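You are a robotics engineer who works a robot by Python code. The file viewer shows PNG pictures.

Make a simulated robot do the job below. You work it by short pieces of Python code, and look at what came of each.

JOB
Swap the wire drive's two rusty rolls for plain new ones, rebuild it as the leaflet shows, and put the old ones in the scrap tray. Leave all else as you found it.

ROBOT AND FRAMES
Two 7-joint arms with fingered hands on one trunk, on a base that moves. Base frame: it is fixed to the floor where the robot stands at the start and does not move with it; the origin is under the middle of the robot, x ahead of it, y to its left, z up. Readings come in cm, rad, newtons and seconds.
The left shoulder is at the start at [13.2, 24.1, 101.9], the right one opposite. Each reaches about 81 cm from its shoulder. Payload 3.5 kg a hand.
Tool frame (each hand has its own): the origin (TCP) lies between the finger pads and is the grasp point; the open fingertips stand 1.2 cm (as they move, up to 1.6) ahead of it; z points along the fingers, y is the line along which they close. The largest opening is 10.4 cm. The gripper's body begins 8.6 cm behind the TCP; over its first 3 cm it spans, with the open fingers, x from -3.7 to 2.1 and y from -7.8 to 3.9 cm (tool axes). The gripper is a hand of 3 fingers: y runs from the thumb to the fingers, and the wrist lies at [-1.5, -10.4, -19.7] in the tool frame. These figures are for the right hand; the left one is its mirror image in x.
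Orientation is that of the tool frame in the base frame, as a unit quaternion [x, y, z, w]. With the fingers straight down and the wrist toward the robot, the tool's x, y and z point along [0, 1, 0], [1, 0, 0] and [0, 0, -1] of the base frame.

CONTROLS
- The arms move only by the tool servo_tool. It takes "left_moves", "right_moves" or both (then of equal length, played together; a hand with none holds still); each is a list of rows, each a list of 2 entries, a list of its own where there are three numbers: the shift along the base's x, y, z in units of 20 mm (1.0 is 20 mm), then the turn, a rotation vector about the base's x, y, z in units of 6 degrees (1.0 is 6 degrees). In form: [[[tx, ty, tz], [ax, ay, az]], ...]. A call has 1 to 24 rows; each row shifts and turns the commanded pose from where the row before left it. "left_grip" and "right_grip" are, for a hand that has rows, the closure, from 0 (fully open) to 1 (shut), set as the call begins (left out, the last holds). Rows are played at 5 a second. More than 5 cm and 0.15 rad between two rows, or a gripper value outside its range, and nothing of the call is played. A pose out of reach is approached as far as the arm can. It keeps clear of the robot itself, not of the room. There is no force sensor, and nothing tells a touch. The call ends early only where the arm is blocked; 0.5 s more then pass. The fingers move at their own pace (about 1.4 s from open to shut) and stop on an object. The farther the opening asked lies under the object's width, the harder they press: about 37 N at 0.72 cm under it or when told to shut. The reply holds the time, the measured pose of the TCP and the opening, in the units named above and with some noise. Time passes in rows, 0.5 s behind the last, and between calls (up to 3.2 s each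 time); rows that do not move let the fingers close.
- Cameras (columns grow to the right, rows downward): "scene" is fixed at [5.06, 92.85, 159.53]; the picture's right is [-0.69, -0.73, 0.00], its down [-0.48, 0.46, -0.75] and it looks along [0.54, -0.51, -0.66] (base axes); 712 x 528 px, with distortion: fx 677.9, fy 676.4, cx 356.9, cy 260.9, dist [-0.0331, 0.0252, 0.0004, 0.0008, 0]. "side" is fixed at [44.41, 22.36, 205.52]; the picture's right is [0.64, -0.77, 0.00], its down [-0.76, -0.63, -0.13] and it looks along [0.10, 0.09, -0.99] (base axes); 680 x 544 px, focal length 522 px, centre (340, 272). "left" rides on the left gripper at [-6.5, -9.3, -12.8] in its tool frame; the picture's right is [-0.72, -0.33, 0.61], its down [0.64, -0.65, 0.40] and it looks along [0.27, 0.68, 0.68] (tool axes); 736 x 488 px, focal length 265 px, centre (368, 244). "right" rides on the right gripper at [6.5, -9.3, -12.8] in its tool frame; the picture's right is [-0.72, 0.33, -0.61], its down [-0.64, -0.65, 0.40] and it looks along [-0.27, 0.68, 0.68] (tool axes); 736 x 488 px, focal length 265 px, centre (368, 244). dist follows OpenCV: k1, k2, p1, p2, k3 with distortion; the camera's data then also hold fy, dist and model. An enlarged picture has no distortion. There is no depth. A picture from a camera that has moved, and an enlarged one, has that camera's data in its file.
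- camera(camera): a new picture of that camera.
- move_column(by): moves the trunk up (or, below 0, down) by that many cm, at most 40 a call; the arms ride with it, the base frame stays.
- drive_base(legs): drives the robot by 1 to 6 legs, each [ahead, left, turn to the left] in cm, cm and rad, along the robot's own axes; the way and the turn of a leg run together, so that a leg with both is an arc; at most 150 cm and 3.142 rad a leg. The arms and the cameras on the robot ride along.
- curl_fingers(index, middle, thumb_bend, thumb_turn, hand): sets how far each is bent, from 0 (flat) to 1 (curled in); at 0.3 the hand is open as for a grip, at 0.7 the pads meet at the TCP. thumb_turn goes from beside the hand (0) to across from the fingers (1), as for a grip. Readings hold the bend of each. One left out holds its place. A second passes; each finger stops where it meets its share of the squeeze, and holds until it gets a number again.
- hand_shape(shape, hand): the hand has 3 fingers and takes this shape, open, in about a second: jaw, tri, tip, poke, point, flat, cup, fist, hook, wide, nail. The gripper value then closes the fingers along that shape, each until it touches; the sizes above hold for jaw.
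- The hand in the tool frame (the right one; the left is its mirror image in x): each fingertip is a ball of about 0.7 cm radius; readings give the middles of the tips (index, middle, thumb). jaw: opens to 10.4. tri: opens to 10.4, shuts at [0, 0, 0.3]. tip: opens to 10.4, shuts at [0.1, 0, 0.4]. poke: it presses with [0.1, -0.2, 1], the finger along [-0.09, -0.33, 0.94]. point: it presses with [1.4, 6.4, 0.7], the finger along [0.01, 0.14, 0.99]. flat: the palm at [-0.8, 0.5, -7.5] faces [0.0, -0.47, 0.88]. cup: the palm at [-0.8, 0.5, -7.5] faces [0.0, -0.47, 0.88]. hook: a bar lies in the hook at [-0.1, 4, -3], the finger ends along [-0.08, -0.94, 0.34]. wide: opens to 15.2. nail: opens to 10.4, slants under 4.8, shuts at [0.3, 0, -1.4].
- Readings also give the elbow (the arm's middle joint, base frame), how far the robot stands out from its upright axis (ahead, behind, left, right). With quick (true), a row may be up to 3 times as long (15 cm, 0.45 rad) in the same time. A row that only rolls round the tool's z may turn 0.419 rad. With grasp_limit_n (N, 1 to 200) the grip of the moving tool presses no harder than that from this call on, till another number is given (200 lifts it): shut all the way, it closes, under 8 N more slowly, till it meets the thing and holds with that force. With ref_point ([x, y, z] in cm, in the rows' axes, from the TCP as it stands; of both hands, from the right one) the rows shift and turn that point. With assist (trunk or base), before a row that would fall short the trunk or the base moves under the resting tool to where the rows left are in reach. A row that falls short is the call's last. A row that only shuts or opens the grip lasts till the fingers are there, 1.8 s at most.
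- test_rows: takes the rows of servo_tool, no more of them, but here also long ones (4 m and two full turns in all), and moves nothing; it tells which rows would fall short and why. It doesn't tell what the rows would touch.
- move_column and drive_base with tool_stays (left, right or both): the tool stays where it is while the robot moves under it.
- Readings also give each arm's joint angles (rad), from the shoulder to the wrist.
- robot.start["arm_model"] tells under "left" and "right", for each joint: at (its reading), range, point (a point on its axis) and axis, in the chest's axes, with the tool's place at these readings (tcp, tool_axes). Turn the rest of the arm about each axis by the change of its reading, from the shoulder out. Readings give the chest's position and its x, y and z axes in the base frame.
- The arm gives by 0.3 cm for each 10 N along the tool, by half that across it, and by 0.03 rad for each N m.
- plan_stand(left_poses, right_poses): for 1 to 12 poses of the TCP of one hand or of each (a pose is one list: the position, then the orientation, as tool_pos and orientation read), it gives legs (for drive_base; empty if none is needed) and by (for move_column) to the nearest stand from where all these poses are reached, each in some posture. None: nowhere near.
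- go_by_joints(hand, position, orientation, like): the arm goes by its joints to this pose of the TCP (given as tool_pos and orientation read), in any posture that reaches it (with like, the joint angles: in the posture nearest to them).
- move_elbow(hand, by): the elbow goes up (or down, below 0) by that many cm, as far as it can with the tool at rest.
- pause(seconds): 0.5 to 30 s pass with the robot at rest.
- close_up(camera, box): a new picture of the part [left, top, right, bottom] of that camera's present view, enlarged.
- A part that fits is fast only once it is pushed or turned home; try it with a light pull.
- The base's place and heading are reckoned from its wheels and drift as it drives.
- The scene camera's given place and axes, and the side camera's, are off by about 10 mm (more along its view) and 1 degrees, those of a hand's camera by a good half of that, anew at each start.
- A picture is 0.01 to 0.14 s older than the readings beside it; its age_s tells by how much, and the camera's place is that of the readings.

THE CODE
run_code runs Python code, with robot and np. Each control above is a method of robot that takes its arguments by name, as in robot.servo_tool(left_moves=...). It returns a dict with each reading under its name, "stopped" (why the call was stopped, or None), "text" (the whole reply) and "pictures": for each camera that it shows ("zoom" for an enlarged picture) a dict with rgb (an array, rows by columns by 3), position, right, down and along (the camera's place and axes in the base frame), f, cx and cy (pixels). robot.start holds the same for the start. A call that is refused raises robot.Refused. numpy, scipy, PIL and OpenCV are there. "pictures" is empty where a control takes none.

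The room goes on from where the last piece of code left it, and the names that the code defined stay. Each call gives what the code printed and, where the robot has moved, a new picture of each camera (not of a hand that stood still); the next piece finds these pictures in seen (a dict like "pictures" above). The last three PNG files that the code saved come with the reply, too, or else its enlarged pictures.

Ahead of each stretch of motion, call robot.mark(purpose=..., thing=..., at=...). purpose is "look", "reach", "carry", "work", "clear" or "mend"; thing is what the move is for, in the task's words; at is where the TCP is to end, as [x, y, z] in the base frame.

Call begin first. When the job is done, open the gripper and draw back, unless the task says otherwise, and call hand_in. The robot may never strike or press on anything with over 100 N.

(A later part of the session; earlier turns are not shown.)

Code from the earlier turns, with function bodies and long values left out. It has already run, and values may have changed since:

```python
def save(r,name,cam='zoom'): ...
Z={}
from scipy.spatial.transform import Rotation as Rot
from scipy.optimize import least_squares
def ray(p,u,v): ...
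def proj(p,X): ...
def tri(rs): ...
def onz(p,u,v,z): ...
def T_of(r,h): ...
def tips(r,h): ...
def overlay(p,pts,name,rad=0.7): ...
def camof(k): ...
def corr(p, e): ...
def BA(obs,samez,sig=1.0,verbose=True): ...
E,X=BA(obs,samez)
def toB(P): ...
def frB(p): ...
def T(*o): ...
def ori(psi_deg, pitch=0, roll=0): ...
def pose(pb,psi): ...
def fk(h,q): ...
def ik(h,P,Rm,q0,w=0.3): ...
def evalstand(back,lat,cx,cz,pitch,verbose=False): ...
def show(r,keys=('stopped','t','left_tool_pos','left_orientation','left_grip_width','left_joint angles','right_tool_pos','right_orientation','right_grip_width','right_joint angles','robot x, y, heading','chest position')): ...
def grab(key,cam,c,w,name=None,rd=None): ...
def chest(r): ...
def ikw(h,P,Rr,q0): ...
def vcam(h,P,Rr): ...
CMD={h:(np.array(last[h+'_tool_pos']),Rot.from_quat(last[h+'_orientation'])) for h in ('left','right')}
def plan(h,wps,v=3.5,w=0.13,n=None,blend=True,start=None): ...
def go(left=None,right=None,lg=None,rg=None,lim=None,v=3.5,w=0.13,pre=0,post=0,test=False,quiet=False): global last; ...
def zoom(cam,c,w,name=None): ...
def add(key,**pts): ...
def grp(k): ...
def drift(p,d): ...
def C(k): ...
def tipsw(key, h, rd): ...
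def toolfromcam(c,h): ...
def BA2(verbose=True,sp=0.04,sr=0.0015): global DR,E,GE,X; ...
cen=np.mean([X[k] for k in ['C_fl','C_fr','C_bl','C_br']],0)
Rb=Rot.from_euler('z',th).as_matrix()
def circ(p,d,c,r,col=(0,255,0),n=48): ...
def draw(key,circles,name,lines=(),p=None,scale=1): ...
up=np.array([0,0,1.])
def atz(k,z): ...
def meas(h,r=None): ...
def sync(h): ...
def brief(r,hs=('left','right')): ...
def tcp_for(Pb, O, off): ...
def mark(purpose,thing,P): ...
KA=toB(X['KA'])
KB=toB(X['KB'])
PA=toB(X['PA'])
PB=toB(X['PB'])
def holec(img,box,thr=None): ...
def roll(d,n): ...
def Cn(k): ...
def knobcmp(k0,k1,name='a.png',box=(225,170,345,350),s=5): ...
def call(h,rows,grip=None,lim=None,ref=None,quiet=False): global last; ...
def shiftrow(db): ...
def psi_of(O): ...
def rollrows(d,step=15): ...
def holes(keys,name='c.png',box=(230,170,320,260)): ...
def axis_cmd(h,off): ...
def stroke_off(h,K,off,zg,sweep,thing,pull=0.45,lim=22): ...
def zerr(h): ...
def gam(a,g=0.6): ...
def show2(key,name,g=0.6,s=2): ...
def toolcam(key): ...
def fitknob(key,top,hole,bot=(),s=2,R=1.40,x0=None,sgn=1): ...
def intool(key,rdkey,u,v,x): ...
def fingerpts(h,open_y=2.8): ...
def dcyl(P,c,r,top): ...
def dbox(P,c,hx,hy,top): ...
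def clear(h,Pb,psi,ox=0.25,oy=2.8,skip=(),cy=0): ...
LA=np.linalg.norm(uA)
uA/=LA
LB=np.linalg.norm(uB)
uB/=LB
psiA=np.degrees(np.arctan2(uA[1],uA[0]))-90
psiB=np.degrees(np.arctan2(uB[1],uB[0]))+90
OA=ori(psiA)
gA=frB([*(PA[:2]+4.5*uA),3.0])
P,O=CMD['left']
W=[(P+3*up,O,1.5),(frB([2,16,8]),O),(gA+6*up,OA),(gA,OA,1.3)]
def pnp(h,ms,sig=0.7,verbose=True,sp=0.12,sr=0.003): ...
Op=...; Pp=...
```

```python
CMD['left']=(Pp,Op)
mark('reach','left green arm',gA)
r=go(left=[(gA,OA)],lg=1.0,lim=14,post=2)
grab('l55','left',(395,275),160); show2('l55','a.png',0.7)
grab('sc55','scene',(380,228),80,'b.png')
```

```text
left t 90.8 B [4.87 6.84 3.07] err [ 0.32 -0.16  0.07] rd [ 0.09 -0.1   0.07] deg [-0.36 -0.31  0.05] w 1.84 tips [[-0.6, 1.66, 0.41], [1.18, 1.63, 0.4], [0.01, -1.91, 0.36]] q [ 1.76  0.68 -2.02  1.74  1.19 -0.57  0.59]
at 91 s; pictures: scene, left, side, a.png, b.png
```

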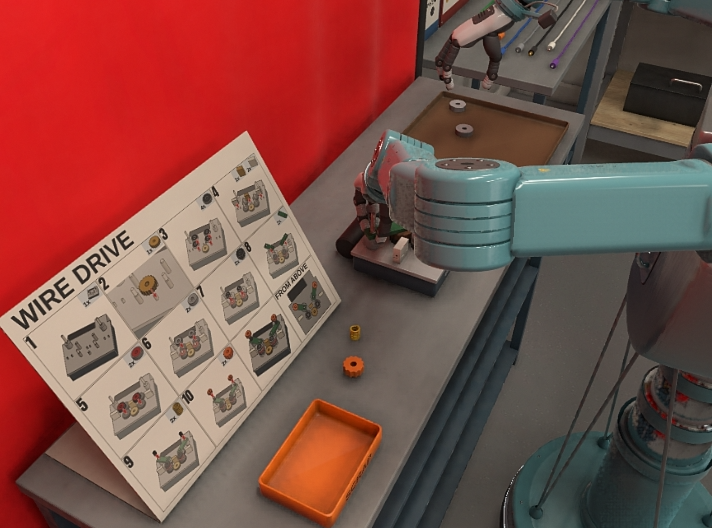

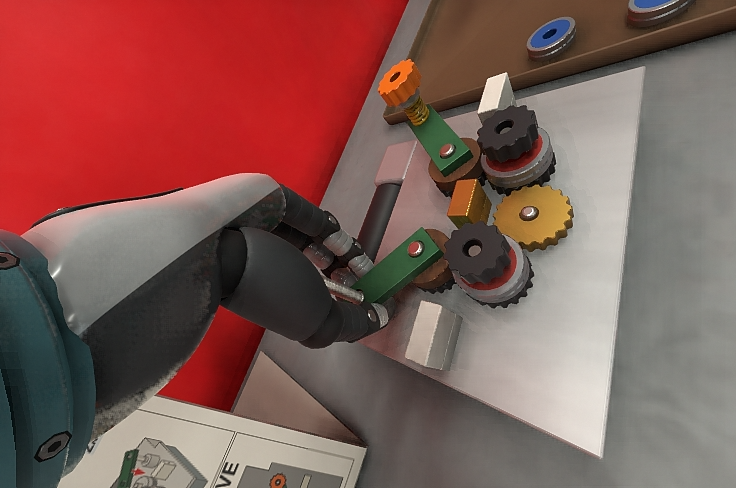

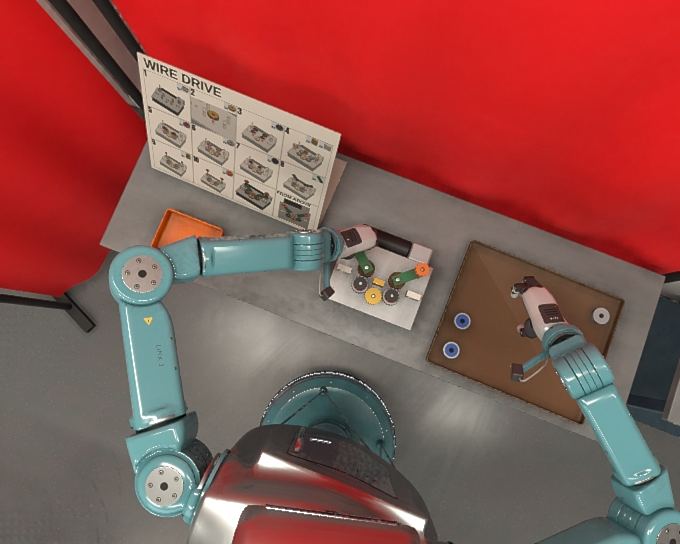

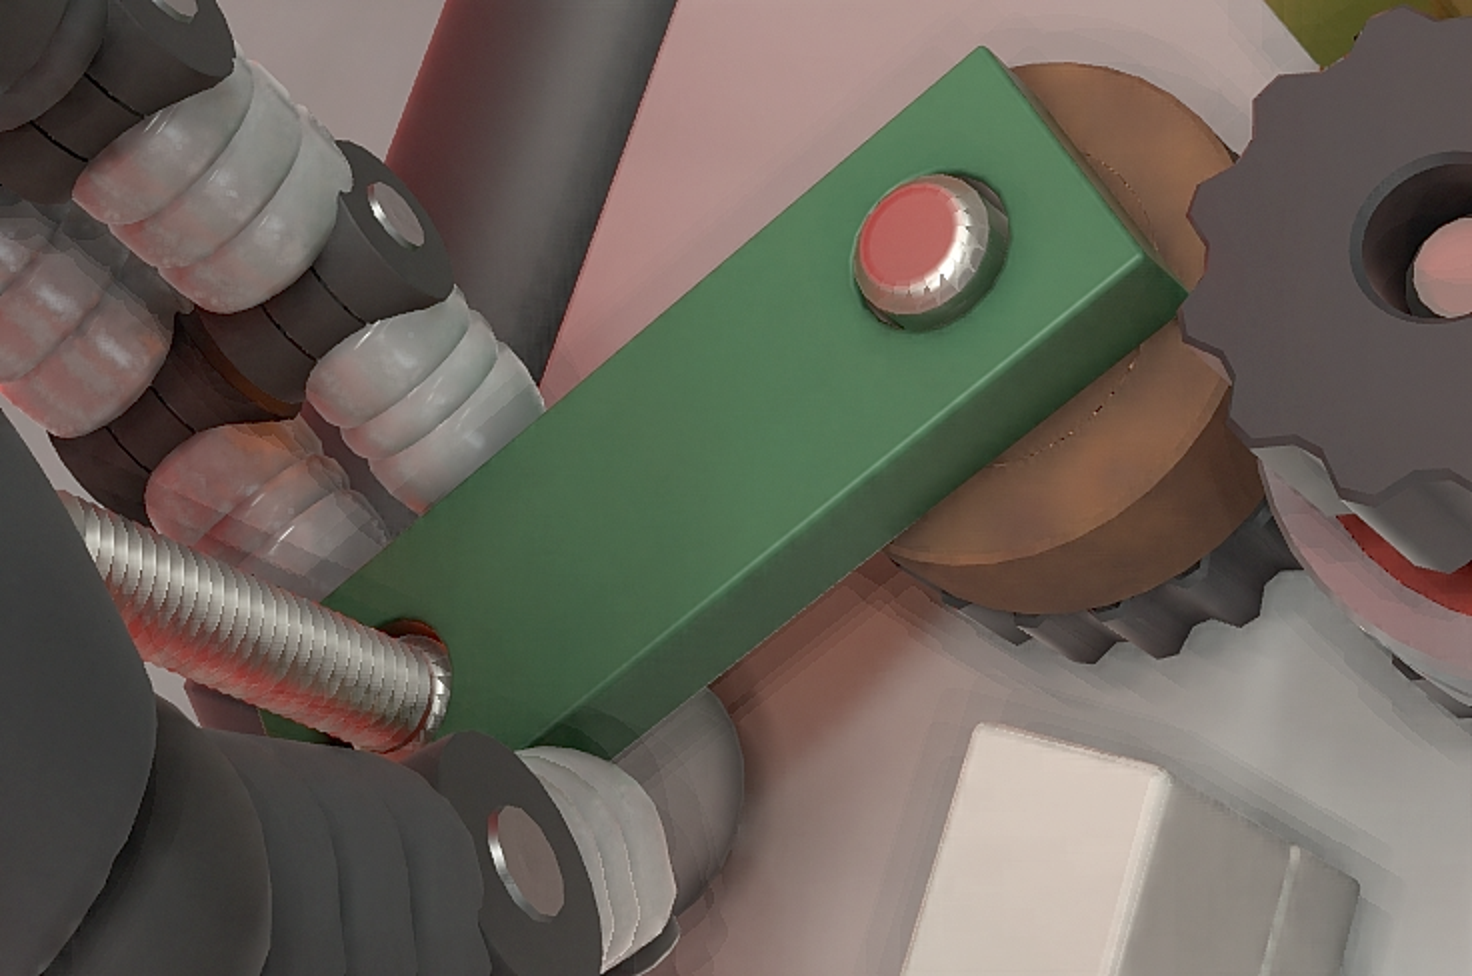

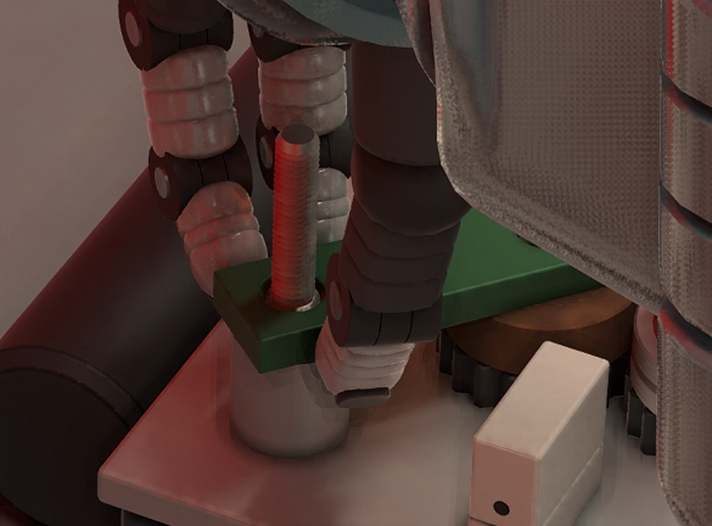

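```python
P,O=CMD['left']
mark('carry','left green arm',P+5.2*up)
r=go(left=[(P+1.2*up,O,0.3),(P+5.2*up,O,0.8)],pre=2)
grab('l56','left',(395,275),160); show2('l56','a.png',0.7)
grab('sc56','scene',(380,212),80,'b.png')
```

```text
left t 93.5 B [4.81 6.91 8.26] err [ 0.26 -0.08  0.06] rd [ 0.09 -0.04 -0.08] deg [-0.33 -0.35  0.05] w 1.73 tips [[-0.59, 1.53, 0.29], [1.08, 1.56, 0.36], [0.03, -1.71, 0.27]] q [ 1.88  0.7  -2.    1.79  1.33 -0.64  0.52]
at 93 s; pictures: scene, left, side, a.png, b.png
```

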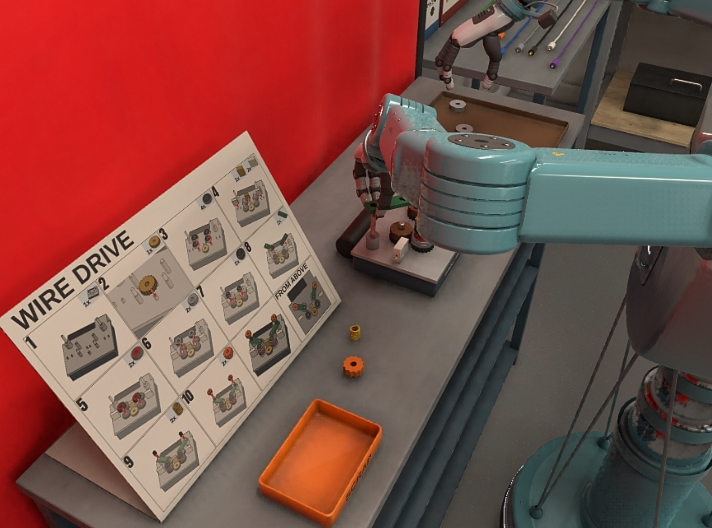

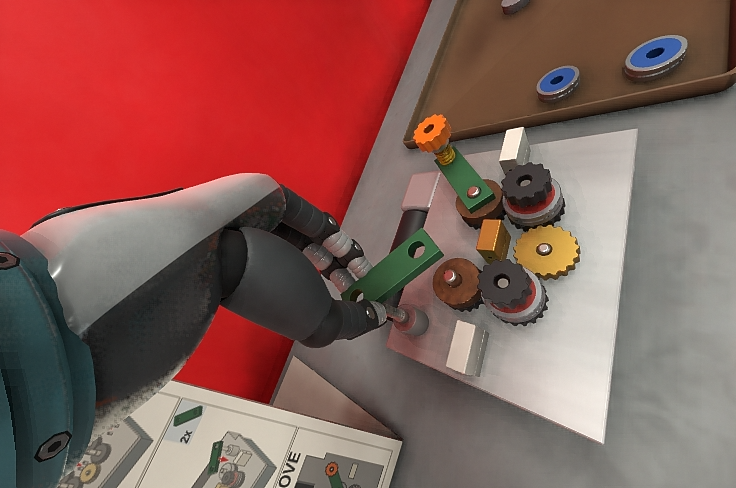

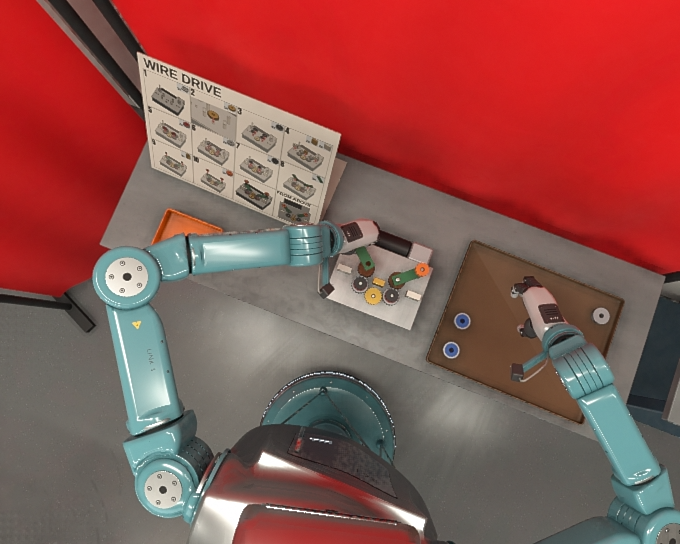

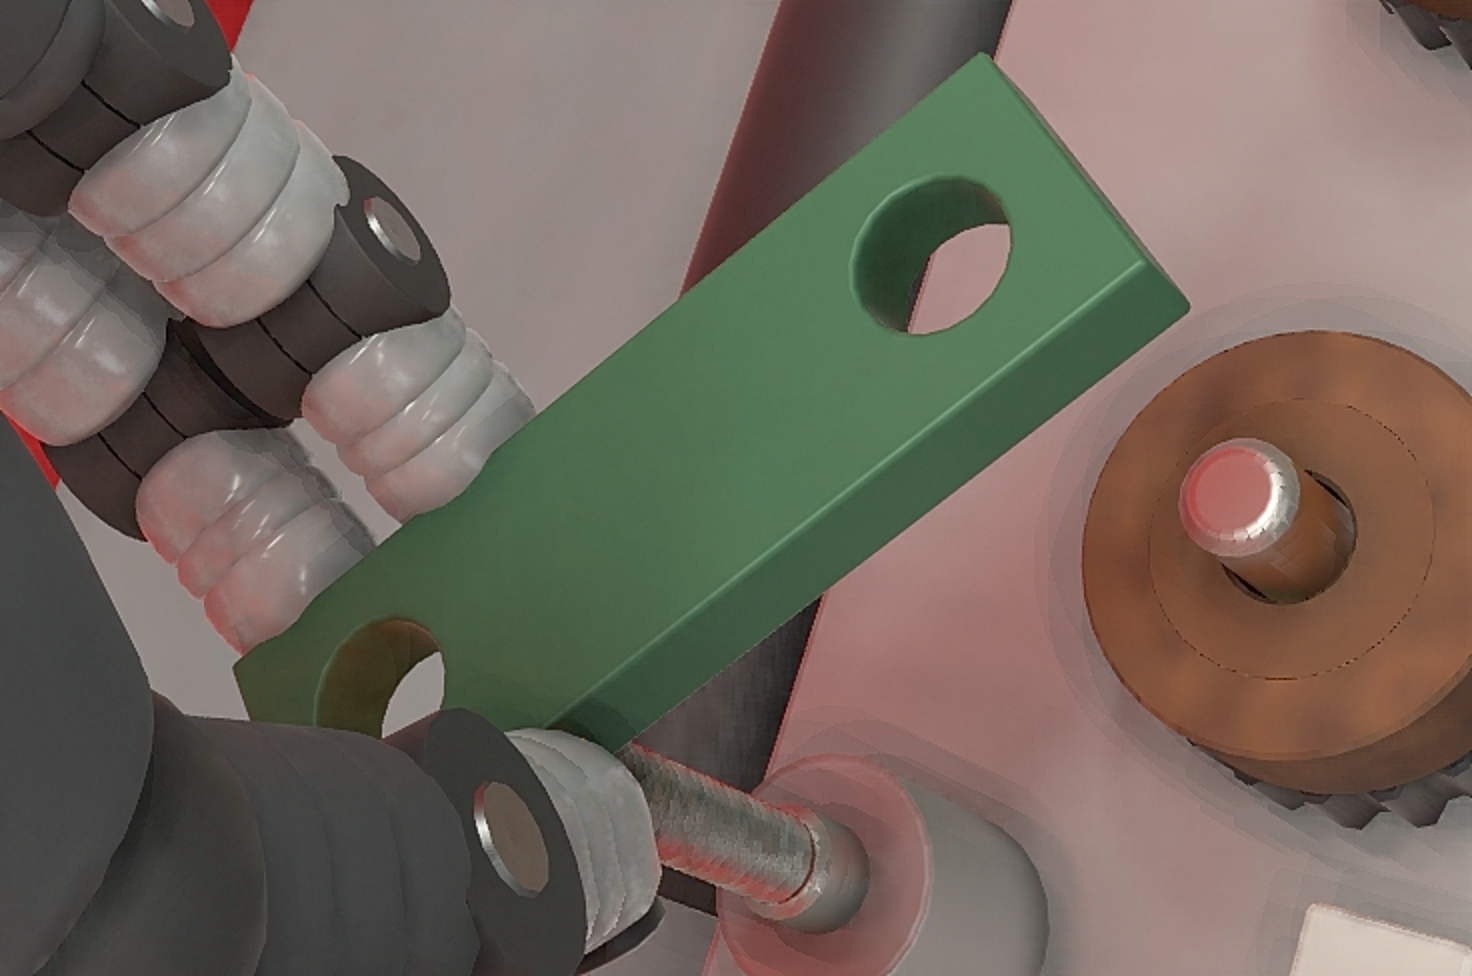

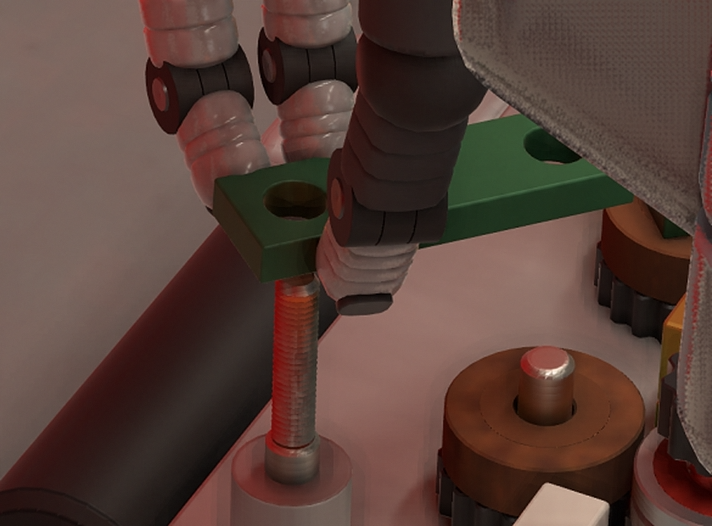

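```python
O0=ori(0); Pa=frB([-5.7,11.42,0.75+0.8])
P,O=CMD['left']
W=[(frB([0,9.8,8.4]),ori(-22)),(frB([-5.7,11.42,6]),O0),(Pa,O0,1.5)]
mark('carry','left green arm',Pa)
r=go(left=W,v=2.5,w=0.12)
grab('l57','left',(395,275),160); show2('l57','a.png',0.7)
grab('sc57','scene',(420,275),90,'b.png')
```

```text
left t 95.6 B [-5.51 11.38  1.51] err [ 0.19 -0.04 -0.04] rd [ 0.08  0.07 -0.18] deg [ 0.3  -0.12  0.17] w 1.73 tips [[-0.59, 1.53, 0.29], [1.08, 1.56, 0.36], [0.03, -1.71, 0.27]] q [ 1.68  0.8  -2.04  2.27  0.57 -1.27  1.76]
at 96 s; pictures: scene, left, side, a.png, b.png
```

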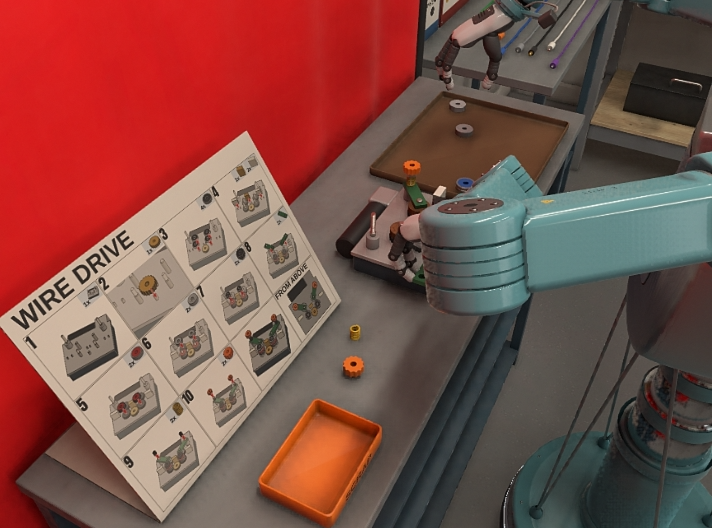

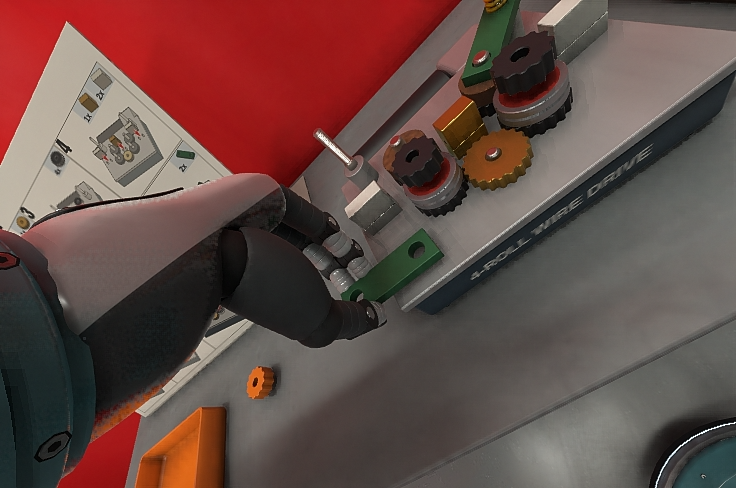

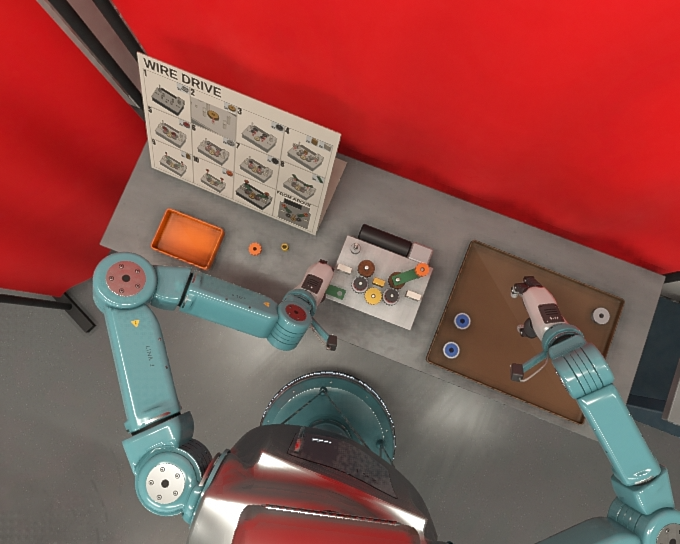

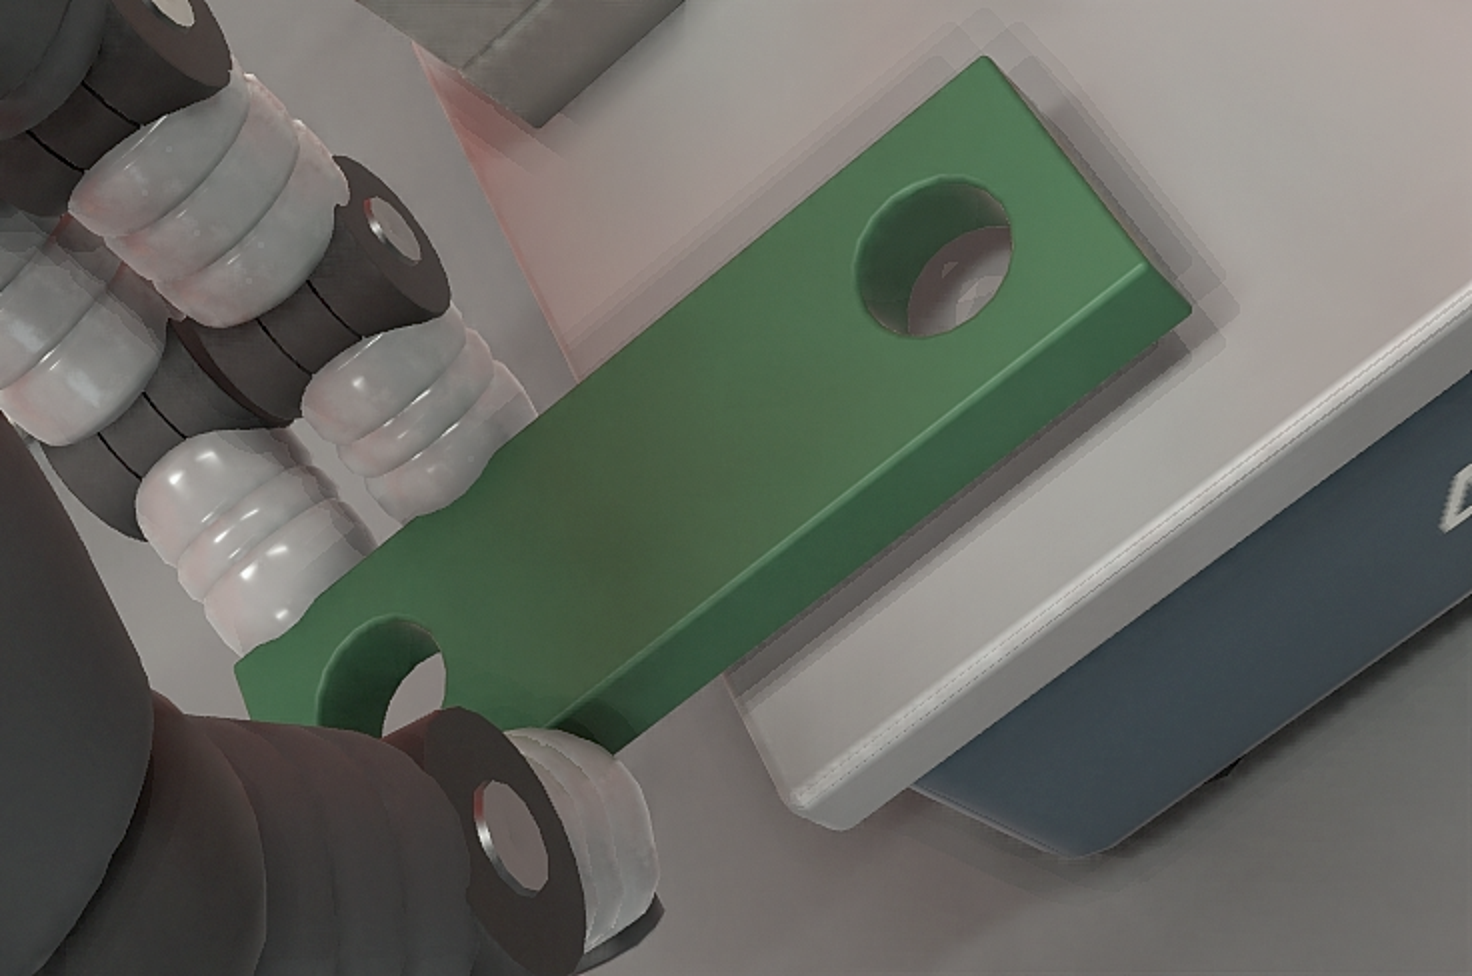

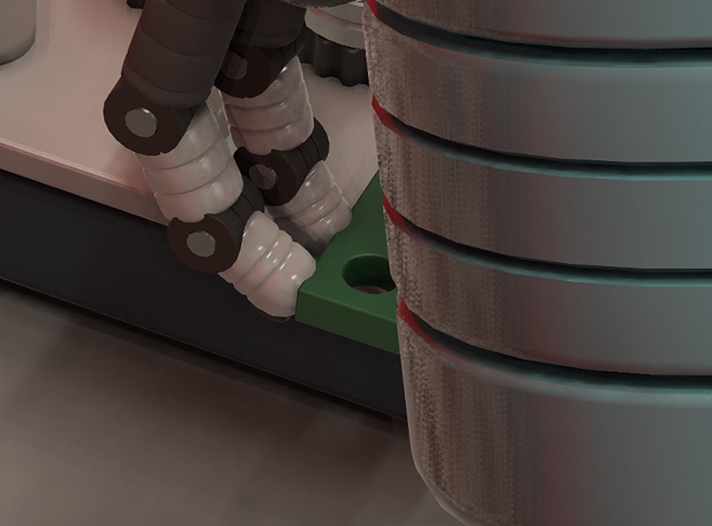

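```python
grab('sd57','side',(350,285),113); show2('sd57','a.png',0.9)
print(toB(onz(Cn('l57'),934/2,256/2,cen[2]+1.55)).round(2), toB(onz(Cn('l57'),797/2,805/2,cen[2])).round(2))
```

```text
[-5.66  6.92  1.55] [-7.37 10.11  0.  ]
at 96 s; pictures: a.png
```

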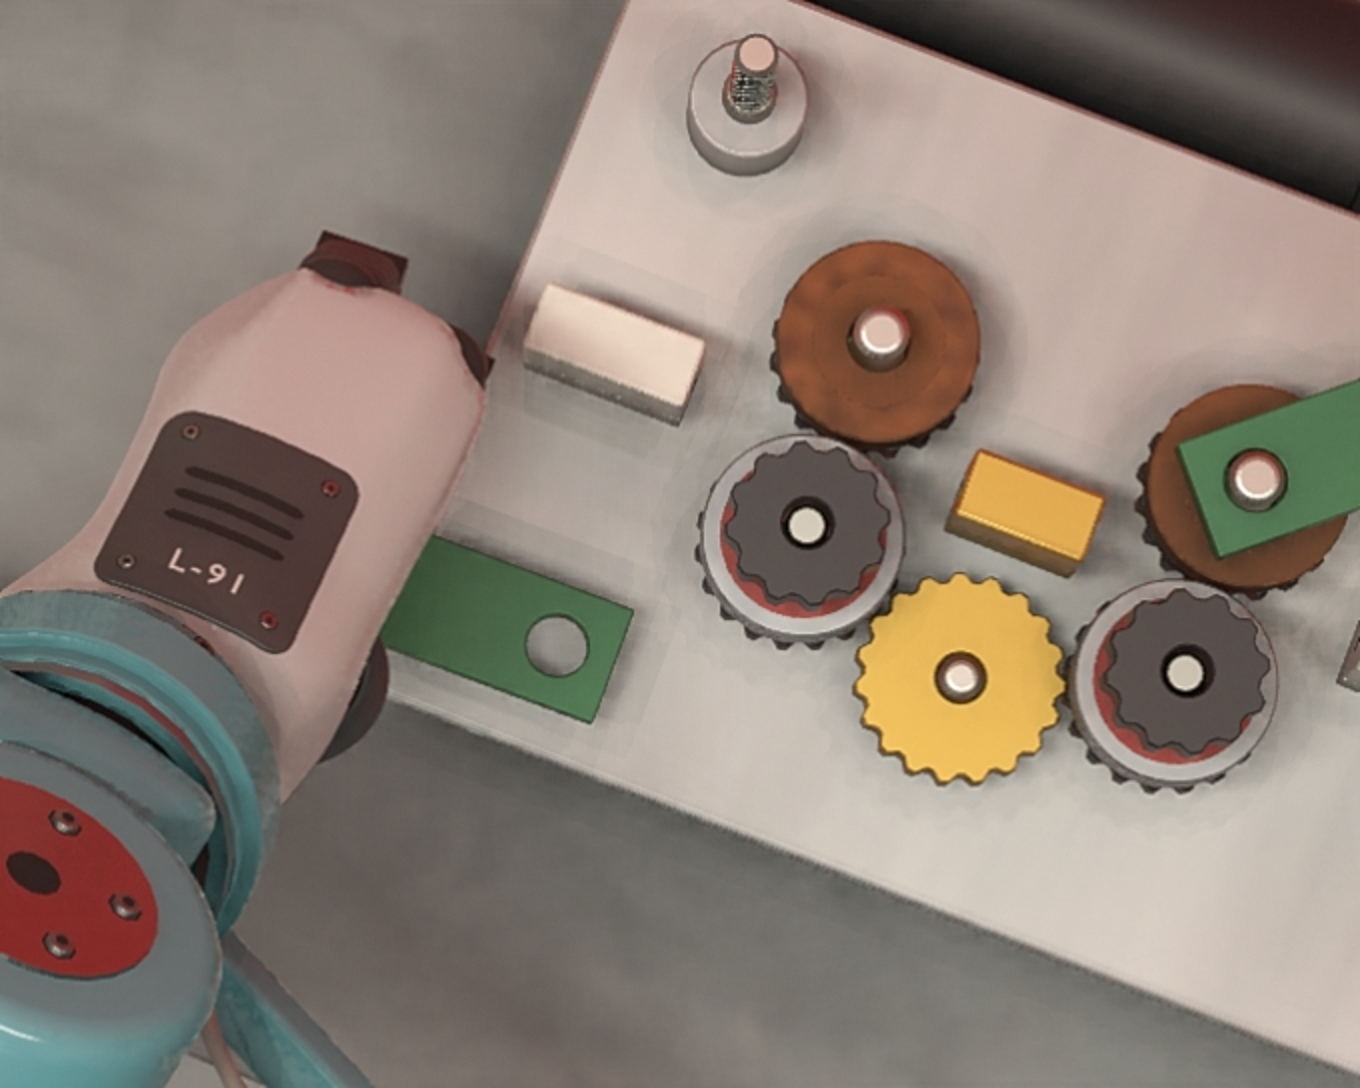

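```python
Pt,e=tri([ray(Cn('l57'),934/2,256/2),ray(Cn('sd57'),557/2,645/2)]); print(toB(Pt).round(2),e)
P,O=CMD['left']
mark('carry','left green arm',P-0.82*up)
r=go(left=[(P-0.55*up,O,0.3),(P-0.82*up,O,0.15)])
relAA=CMD['left']
grab('l58','left',(395,275),160); show2('l58','a.png',0.7)
mark('clear','left green arm',P+3*up)
r=go(left=[],lg=0.62,post=1)
grab('l59','left',(395,275),160); show2('l59','b.png',0.7)
```

```text
[-5.53  6.98  1.37] [np.float64(0.030215960617164906), np.float64(0.03021596061717604)]
left t 96.8 B [-5.54 11.31  0.7 ] err [ 0.16 -0.11 -0.03] rd [ 0.15 -0.17 -0.24] deg [0.26 0.02 0.39] w 1.65 tips [[-0.62, 1.4, 0.29], [1.07, 1.41, 0.26], [0.02, -1.41, 0.32]] q [ 1.68  0.78 -2.06  2.26  0.56 -1.26  1.78]
left t 98.5 B [-5.55 11.32  0.7 ] err [ 0.15 -0.1  -0.03] rd [ 0.15 -0.15 -0.24] deg [0.28 0.02 0.4 ] w 3.94 tips [[-0.71, 2.77, 0.36], [1.2, 2.62, 0.4], [0.0, -2.67, 0.38]] q [ 1.68  0.78 -2.06  2.26  0.56 -1.26  1.78]
at 99 s; pictures: scene, left, side, a.png, b.png
```

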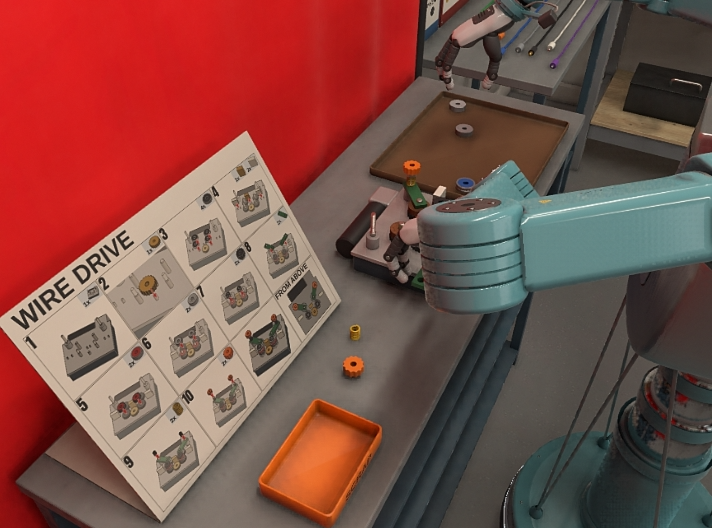

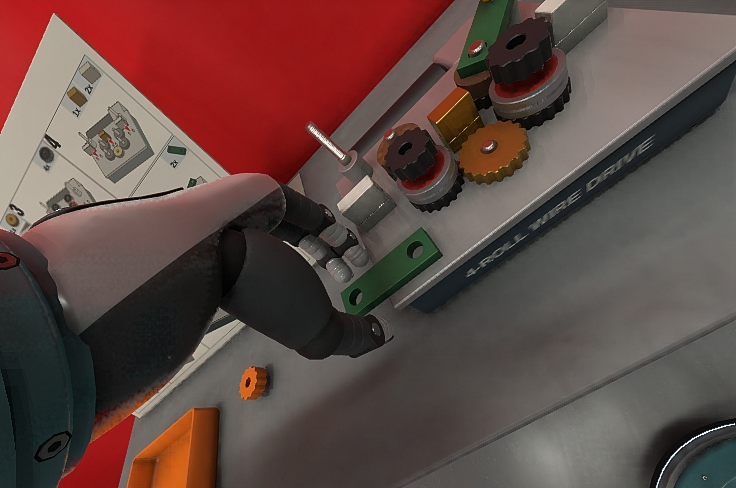

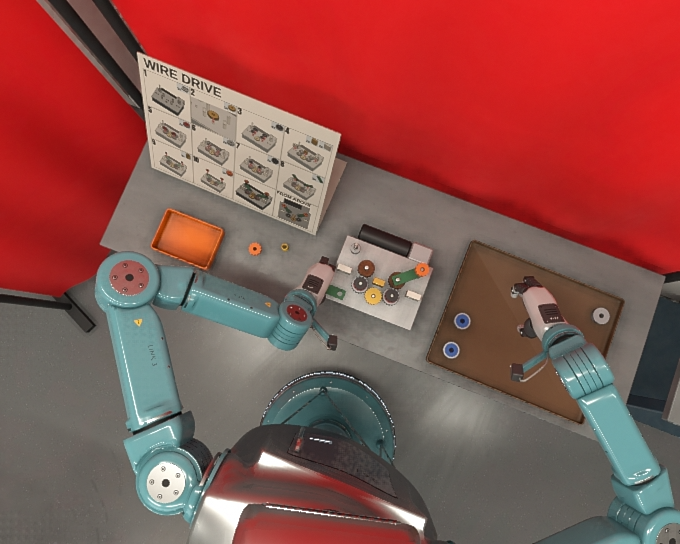

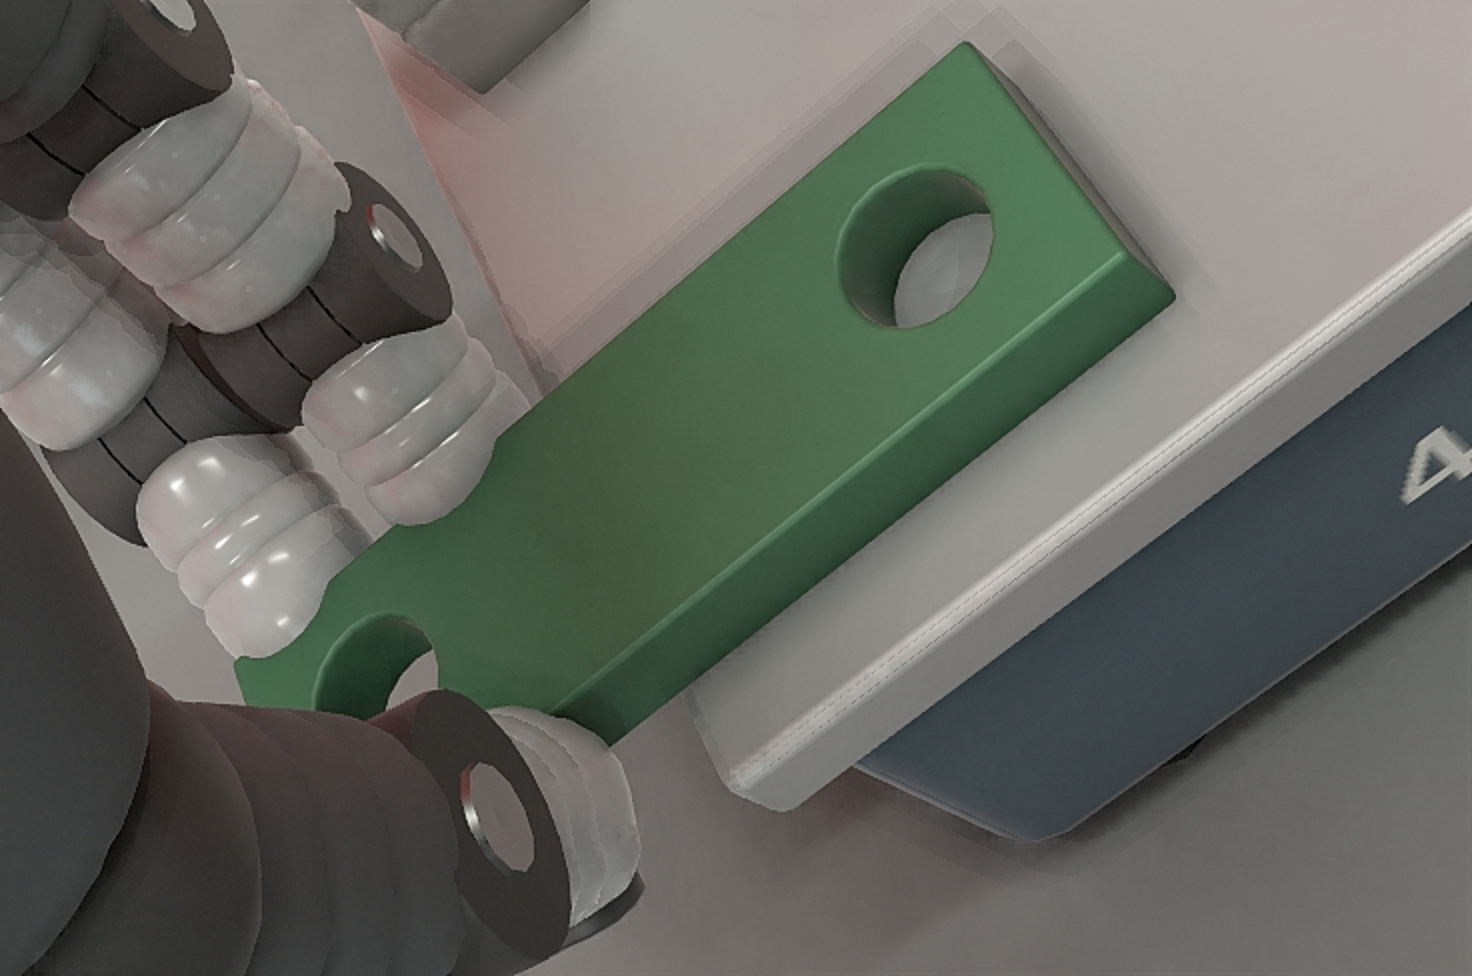

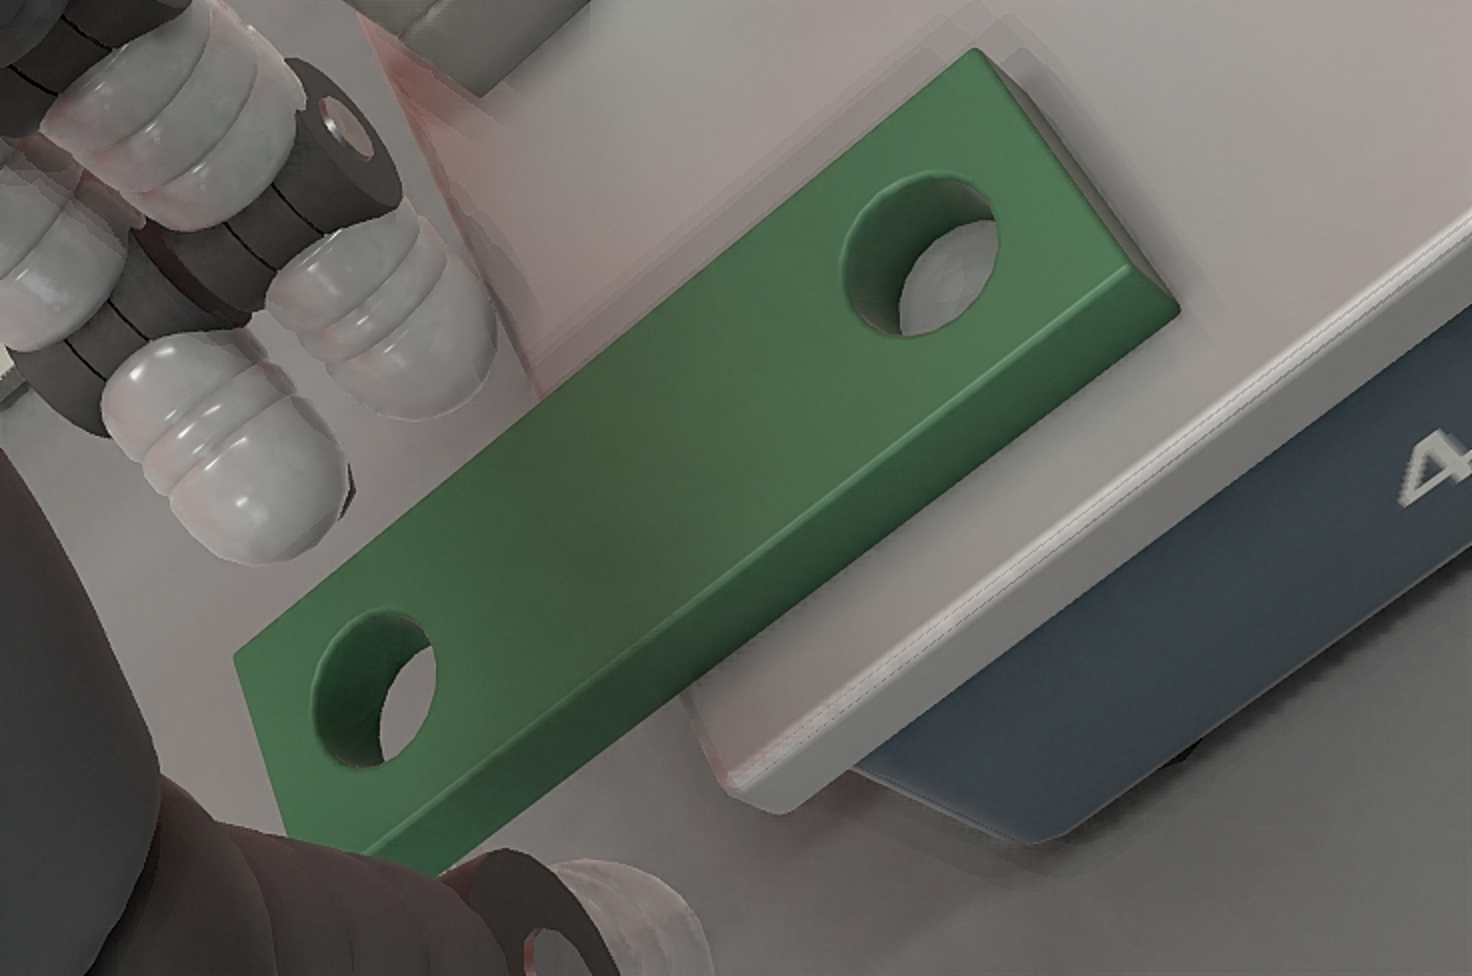

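```python
OR=ori(-84); offR=np.array([0.0,0.0,0.35])
gR=tcp_for([PA[0],PA[1],1.8],OR,offR)
P,O=CMD['left']
W=[(P+3*up,O,1.5),(frB([-3.5,8.5,8.6]),ori(-25)),(gR+6.3*up,ori(-76)),(gR+2.3*up,OR,1.5)]
go(left=W,w=0.145,test=True)
mark('reach','left rusty roll',gR)
r=go(left=W,w=0.145,lg=0.6)
grab('l60','left',(400,260),260); show2('l60','a.png',0.8)
```

```text
left 14 every row is in reach
left fingertips at the last pose, as now bent (base frame): [[61.8, 24.4, 93.6], [63.4, 25.3, 93.6], [60.2, 29.6, 93.7]]
left t 101.9 B [1.73 3.43 4.42] err [ 0.13 -0.16 -0.03] rd [ 0.13 -0.07 -0.11] deg [-0.2  -0.42  0.26] w 4.15 tips [[-0.71, 2.77, 0.36], [1.11, 2.83, 0.42], [0.1, -2.78, 0.24]] q [ 1.65  0.61 -1.82  1.52  2.01 -0.78 -0.79]
at 102 s; pictures: scene, left, side, a.png
```

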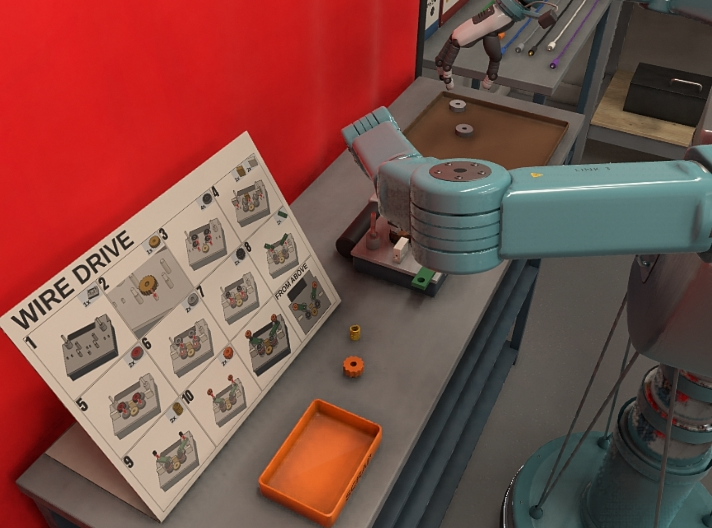

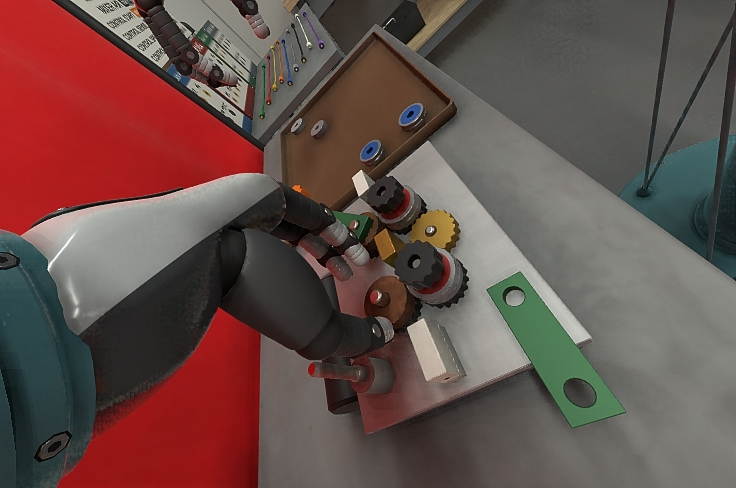

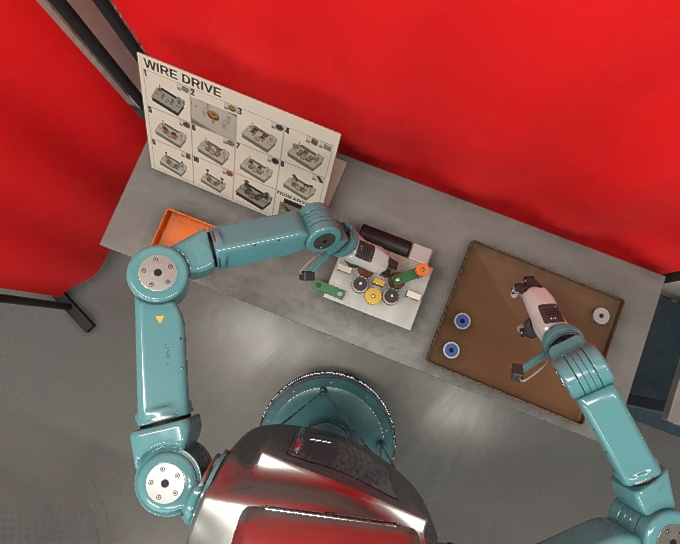

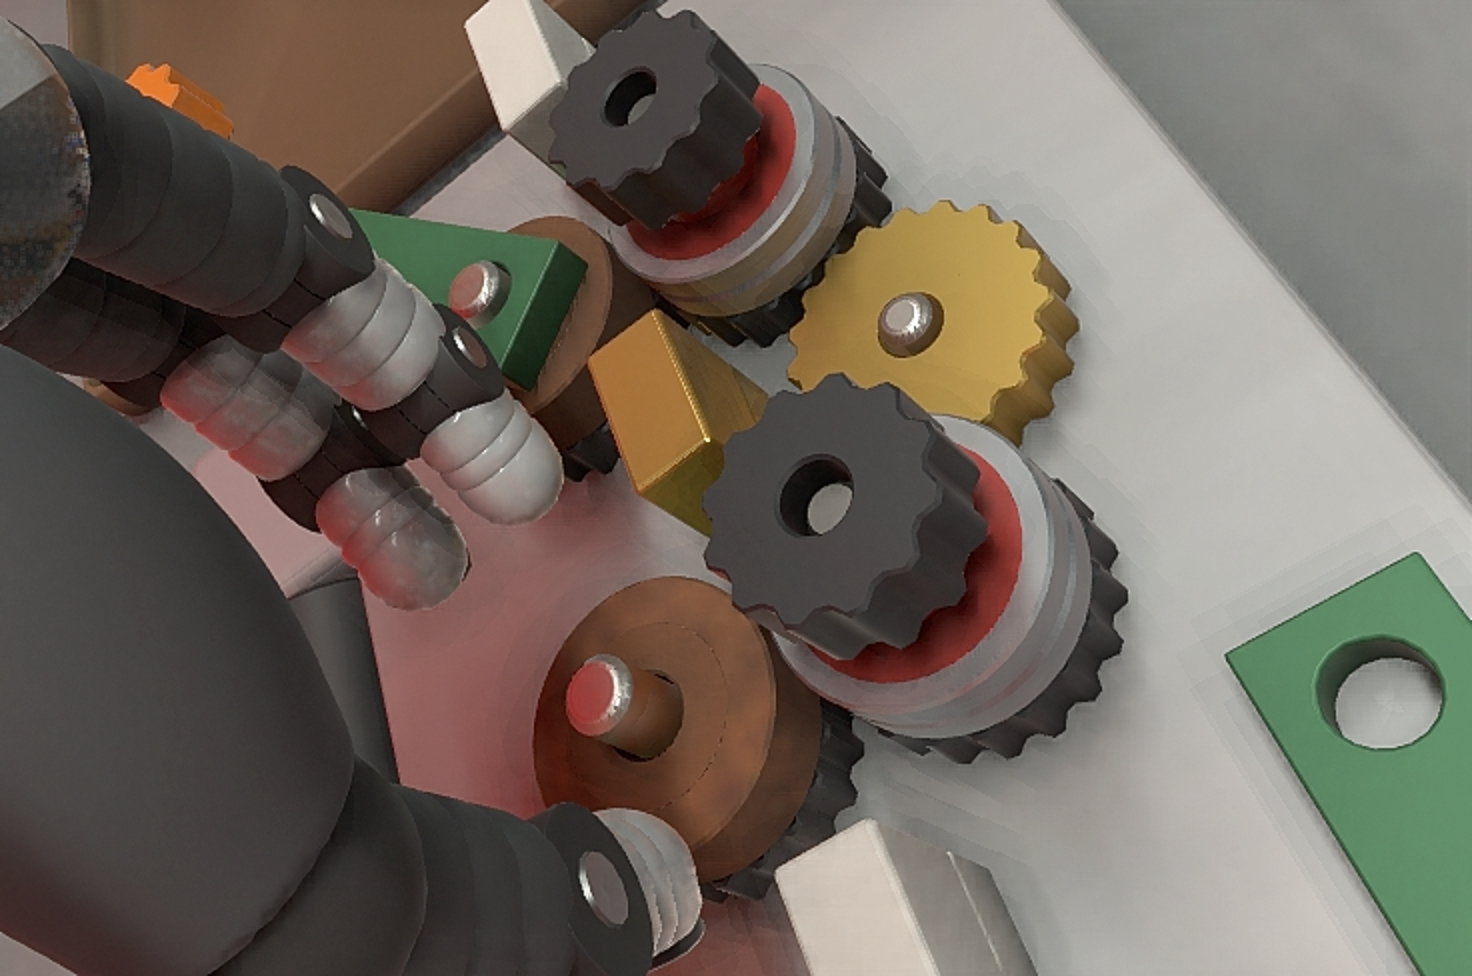

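```python
def add2(key,s=2,**pts): add(key,**{k:tuple((np.array(v)+.5)/s-.5) for k,v in pts.items()})
grab('l61','left',(345,365),123); show2('l61','a.png',0.8)
add2('l54',PA=(398,846),PB=(581,293),BA=(722,842),BB=(904,166),G=(1035,638))
add2('l60',PA=(591,692),PB=(466,288),BA=(816,495),BB=(630,98),G=(900,316))
add2('l47',SA=(384,367),PA=(1043,139))
add2('sc44',SA=(557,324),PA=(1221,543))
add2('sd57',SA=(757,54),PA=(881,331),PB=(1257,476),G=(960,676))
add('l51',SA=(100,114),PA=(331,66))
BA2(sp=0.09,sr=0.003)
```

```text
cost 63.1 216 drift [ 0.285 -0.172 -0.005]
scene [-1.1  -0.28  0.1 ] [0.46 1.57 0.8 ] sd [0.25 0.16 0.29]
side [ 0.64 -0.24  1.36] [-0.19  0.28  0.6 ] sd [0.38 0.4  0.27]
left [ 0.45  0.07 -0.47] [-0.46  0.31 -0.23] sd [0.05 0.06 0.09]
right [-0.46  0.45  1.2 ] [ 0.32 -0.16  0.2 ] sd [0.07 0.07 0.1 ]
left [ 28.13  27.88 128.38] [-0.04 -0.    0.  ] [-0.   -0.05 -0.04]
left [ 34.19  38.69 128.36] [ 0.01 -0.02  0.02] [ 0.06 -0.05 -0.05]
left [ 42.76  42.4  100.42] [ 0.03 -0.04 -0.05] [0.08 0.03 0.05]
left [ 42.96  35.98 115.06] [ 0.06 -0.02  0.04] [-0.1  -0.04 -0.08]
left [ 51.56  33.02 106.86] [-0.04  0.03 -0.02] [-0.01  0.07 -0.01]
left [ 51.69  29.16 105.47] [ 0.06  0.04 -0.01] [-0.09  0.17  0.09]
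left [ 51.89  29.36 106.92] [ 0.03  0.   -0.02] [-0.    0.04 -0.01]
right [ 38.     4.   130.66] [ 0.06  0.01 -0.03] [0.09 0.11 0.06]
right [ 50.95  18.8  130.63] [ 0.04 -0.   -0.01] [ 0.16 -0.05 -0.03]
right [ 53.59   6.28 114.78] [ 0.02 -0.06  0.04] [-0.05  0.11  0.01]
KA [4.89 7.37 7.09] [0.07 0.05 0.07] []
KB [ 4.91 -7.38  7.09] [0.08 0.06 0.07] []
PA [1.64 3.58 3.39] [0.07 0.05 0.07] [('sc1', [-1.0, -2.1])]
PB [ 1.64 -3.6   3.38] [0.07 0.05 0.07] []
BA [-2.18  3.59  4.27] [0.07 0.05 0.07] []
BB [-2.18 -3.59  4.27] [0.07 0.05 0.07] []
G [-3.4  -0.01  1.34] [0.07 0.05 0.08] []
N1 [  6.51 -39.82  -2.75] [0.15 0.14 0.11] []
N2 [ 11.65 -49.46  -2.74] [0.18 0.18 0.11] []
U1 [ -0.9  -20.71  -2.75] [0.1  0.09 0.11] []
U2 [ -7.87 -20.62  -2.75] [0.09 0.09 0.11] []
C_fl [-7.350e+00  1.014e+01 -1.000e-02] [0.07 0.06 0.09] []
C_fr [ -7.32 -10.25  -0.  ] [0.08 0.07 0.09] []
C_bl [7.360e+00 1.014e+01 1.000e-02] [0.09 0.05 0.09] []
C_br [  7.41 -10.16  -0.  ] [0.1  0.07 0.09] []
T1 [-1.62 36.95 -1.75] [0.16 0.14 0.19] []
T2 [-10.89  36.73  -1.75] [0.15 0.14 0.19] []
T3 [-11.03  50.31  -1.74] [0.16 0.15 0.19] [('sd4', [1.4, 2.8])]
T4 [-1.69 50.41 -1.75] [0.17 0.15 0.19] []
SA [4.91 7.34 6.62] [0.07 0.05 0.07] []
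at 102 s; pictures: a.png
```

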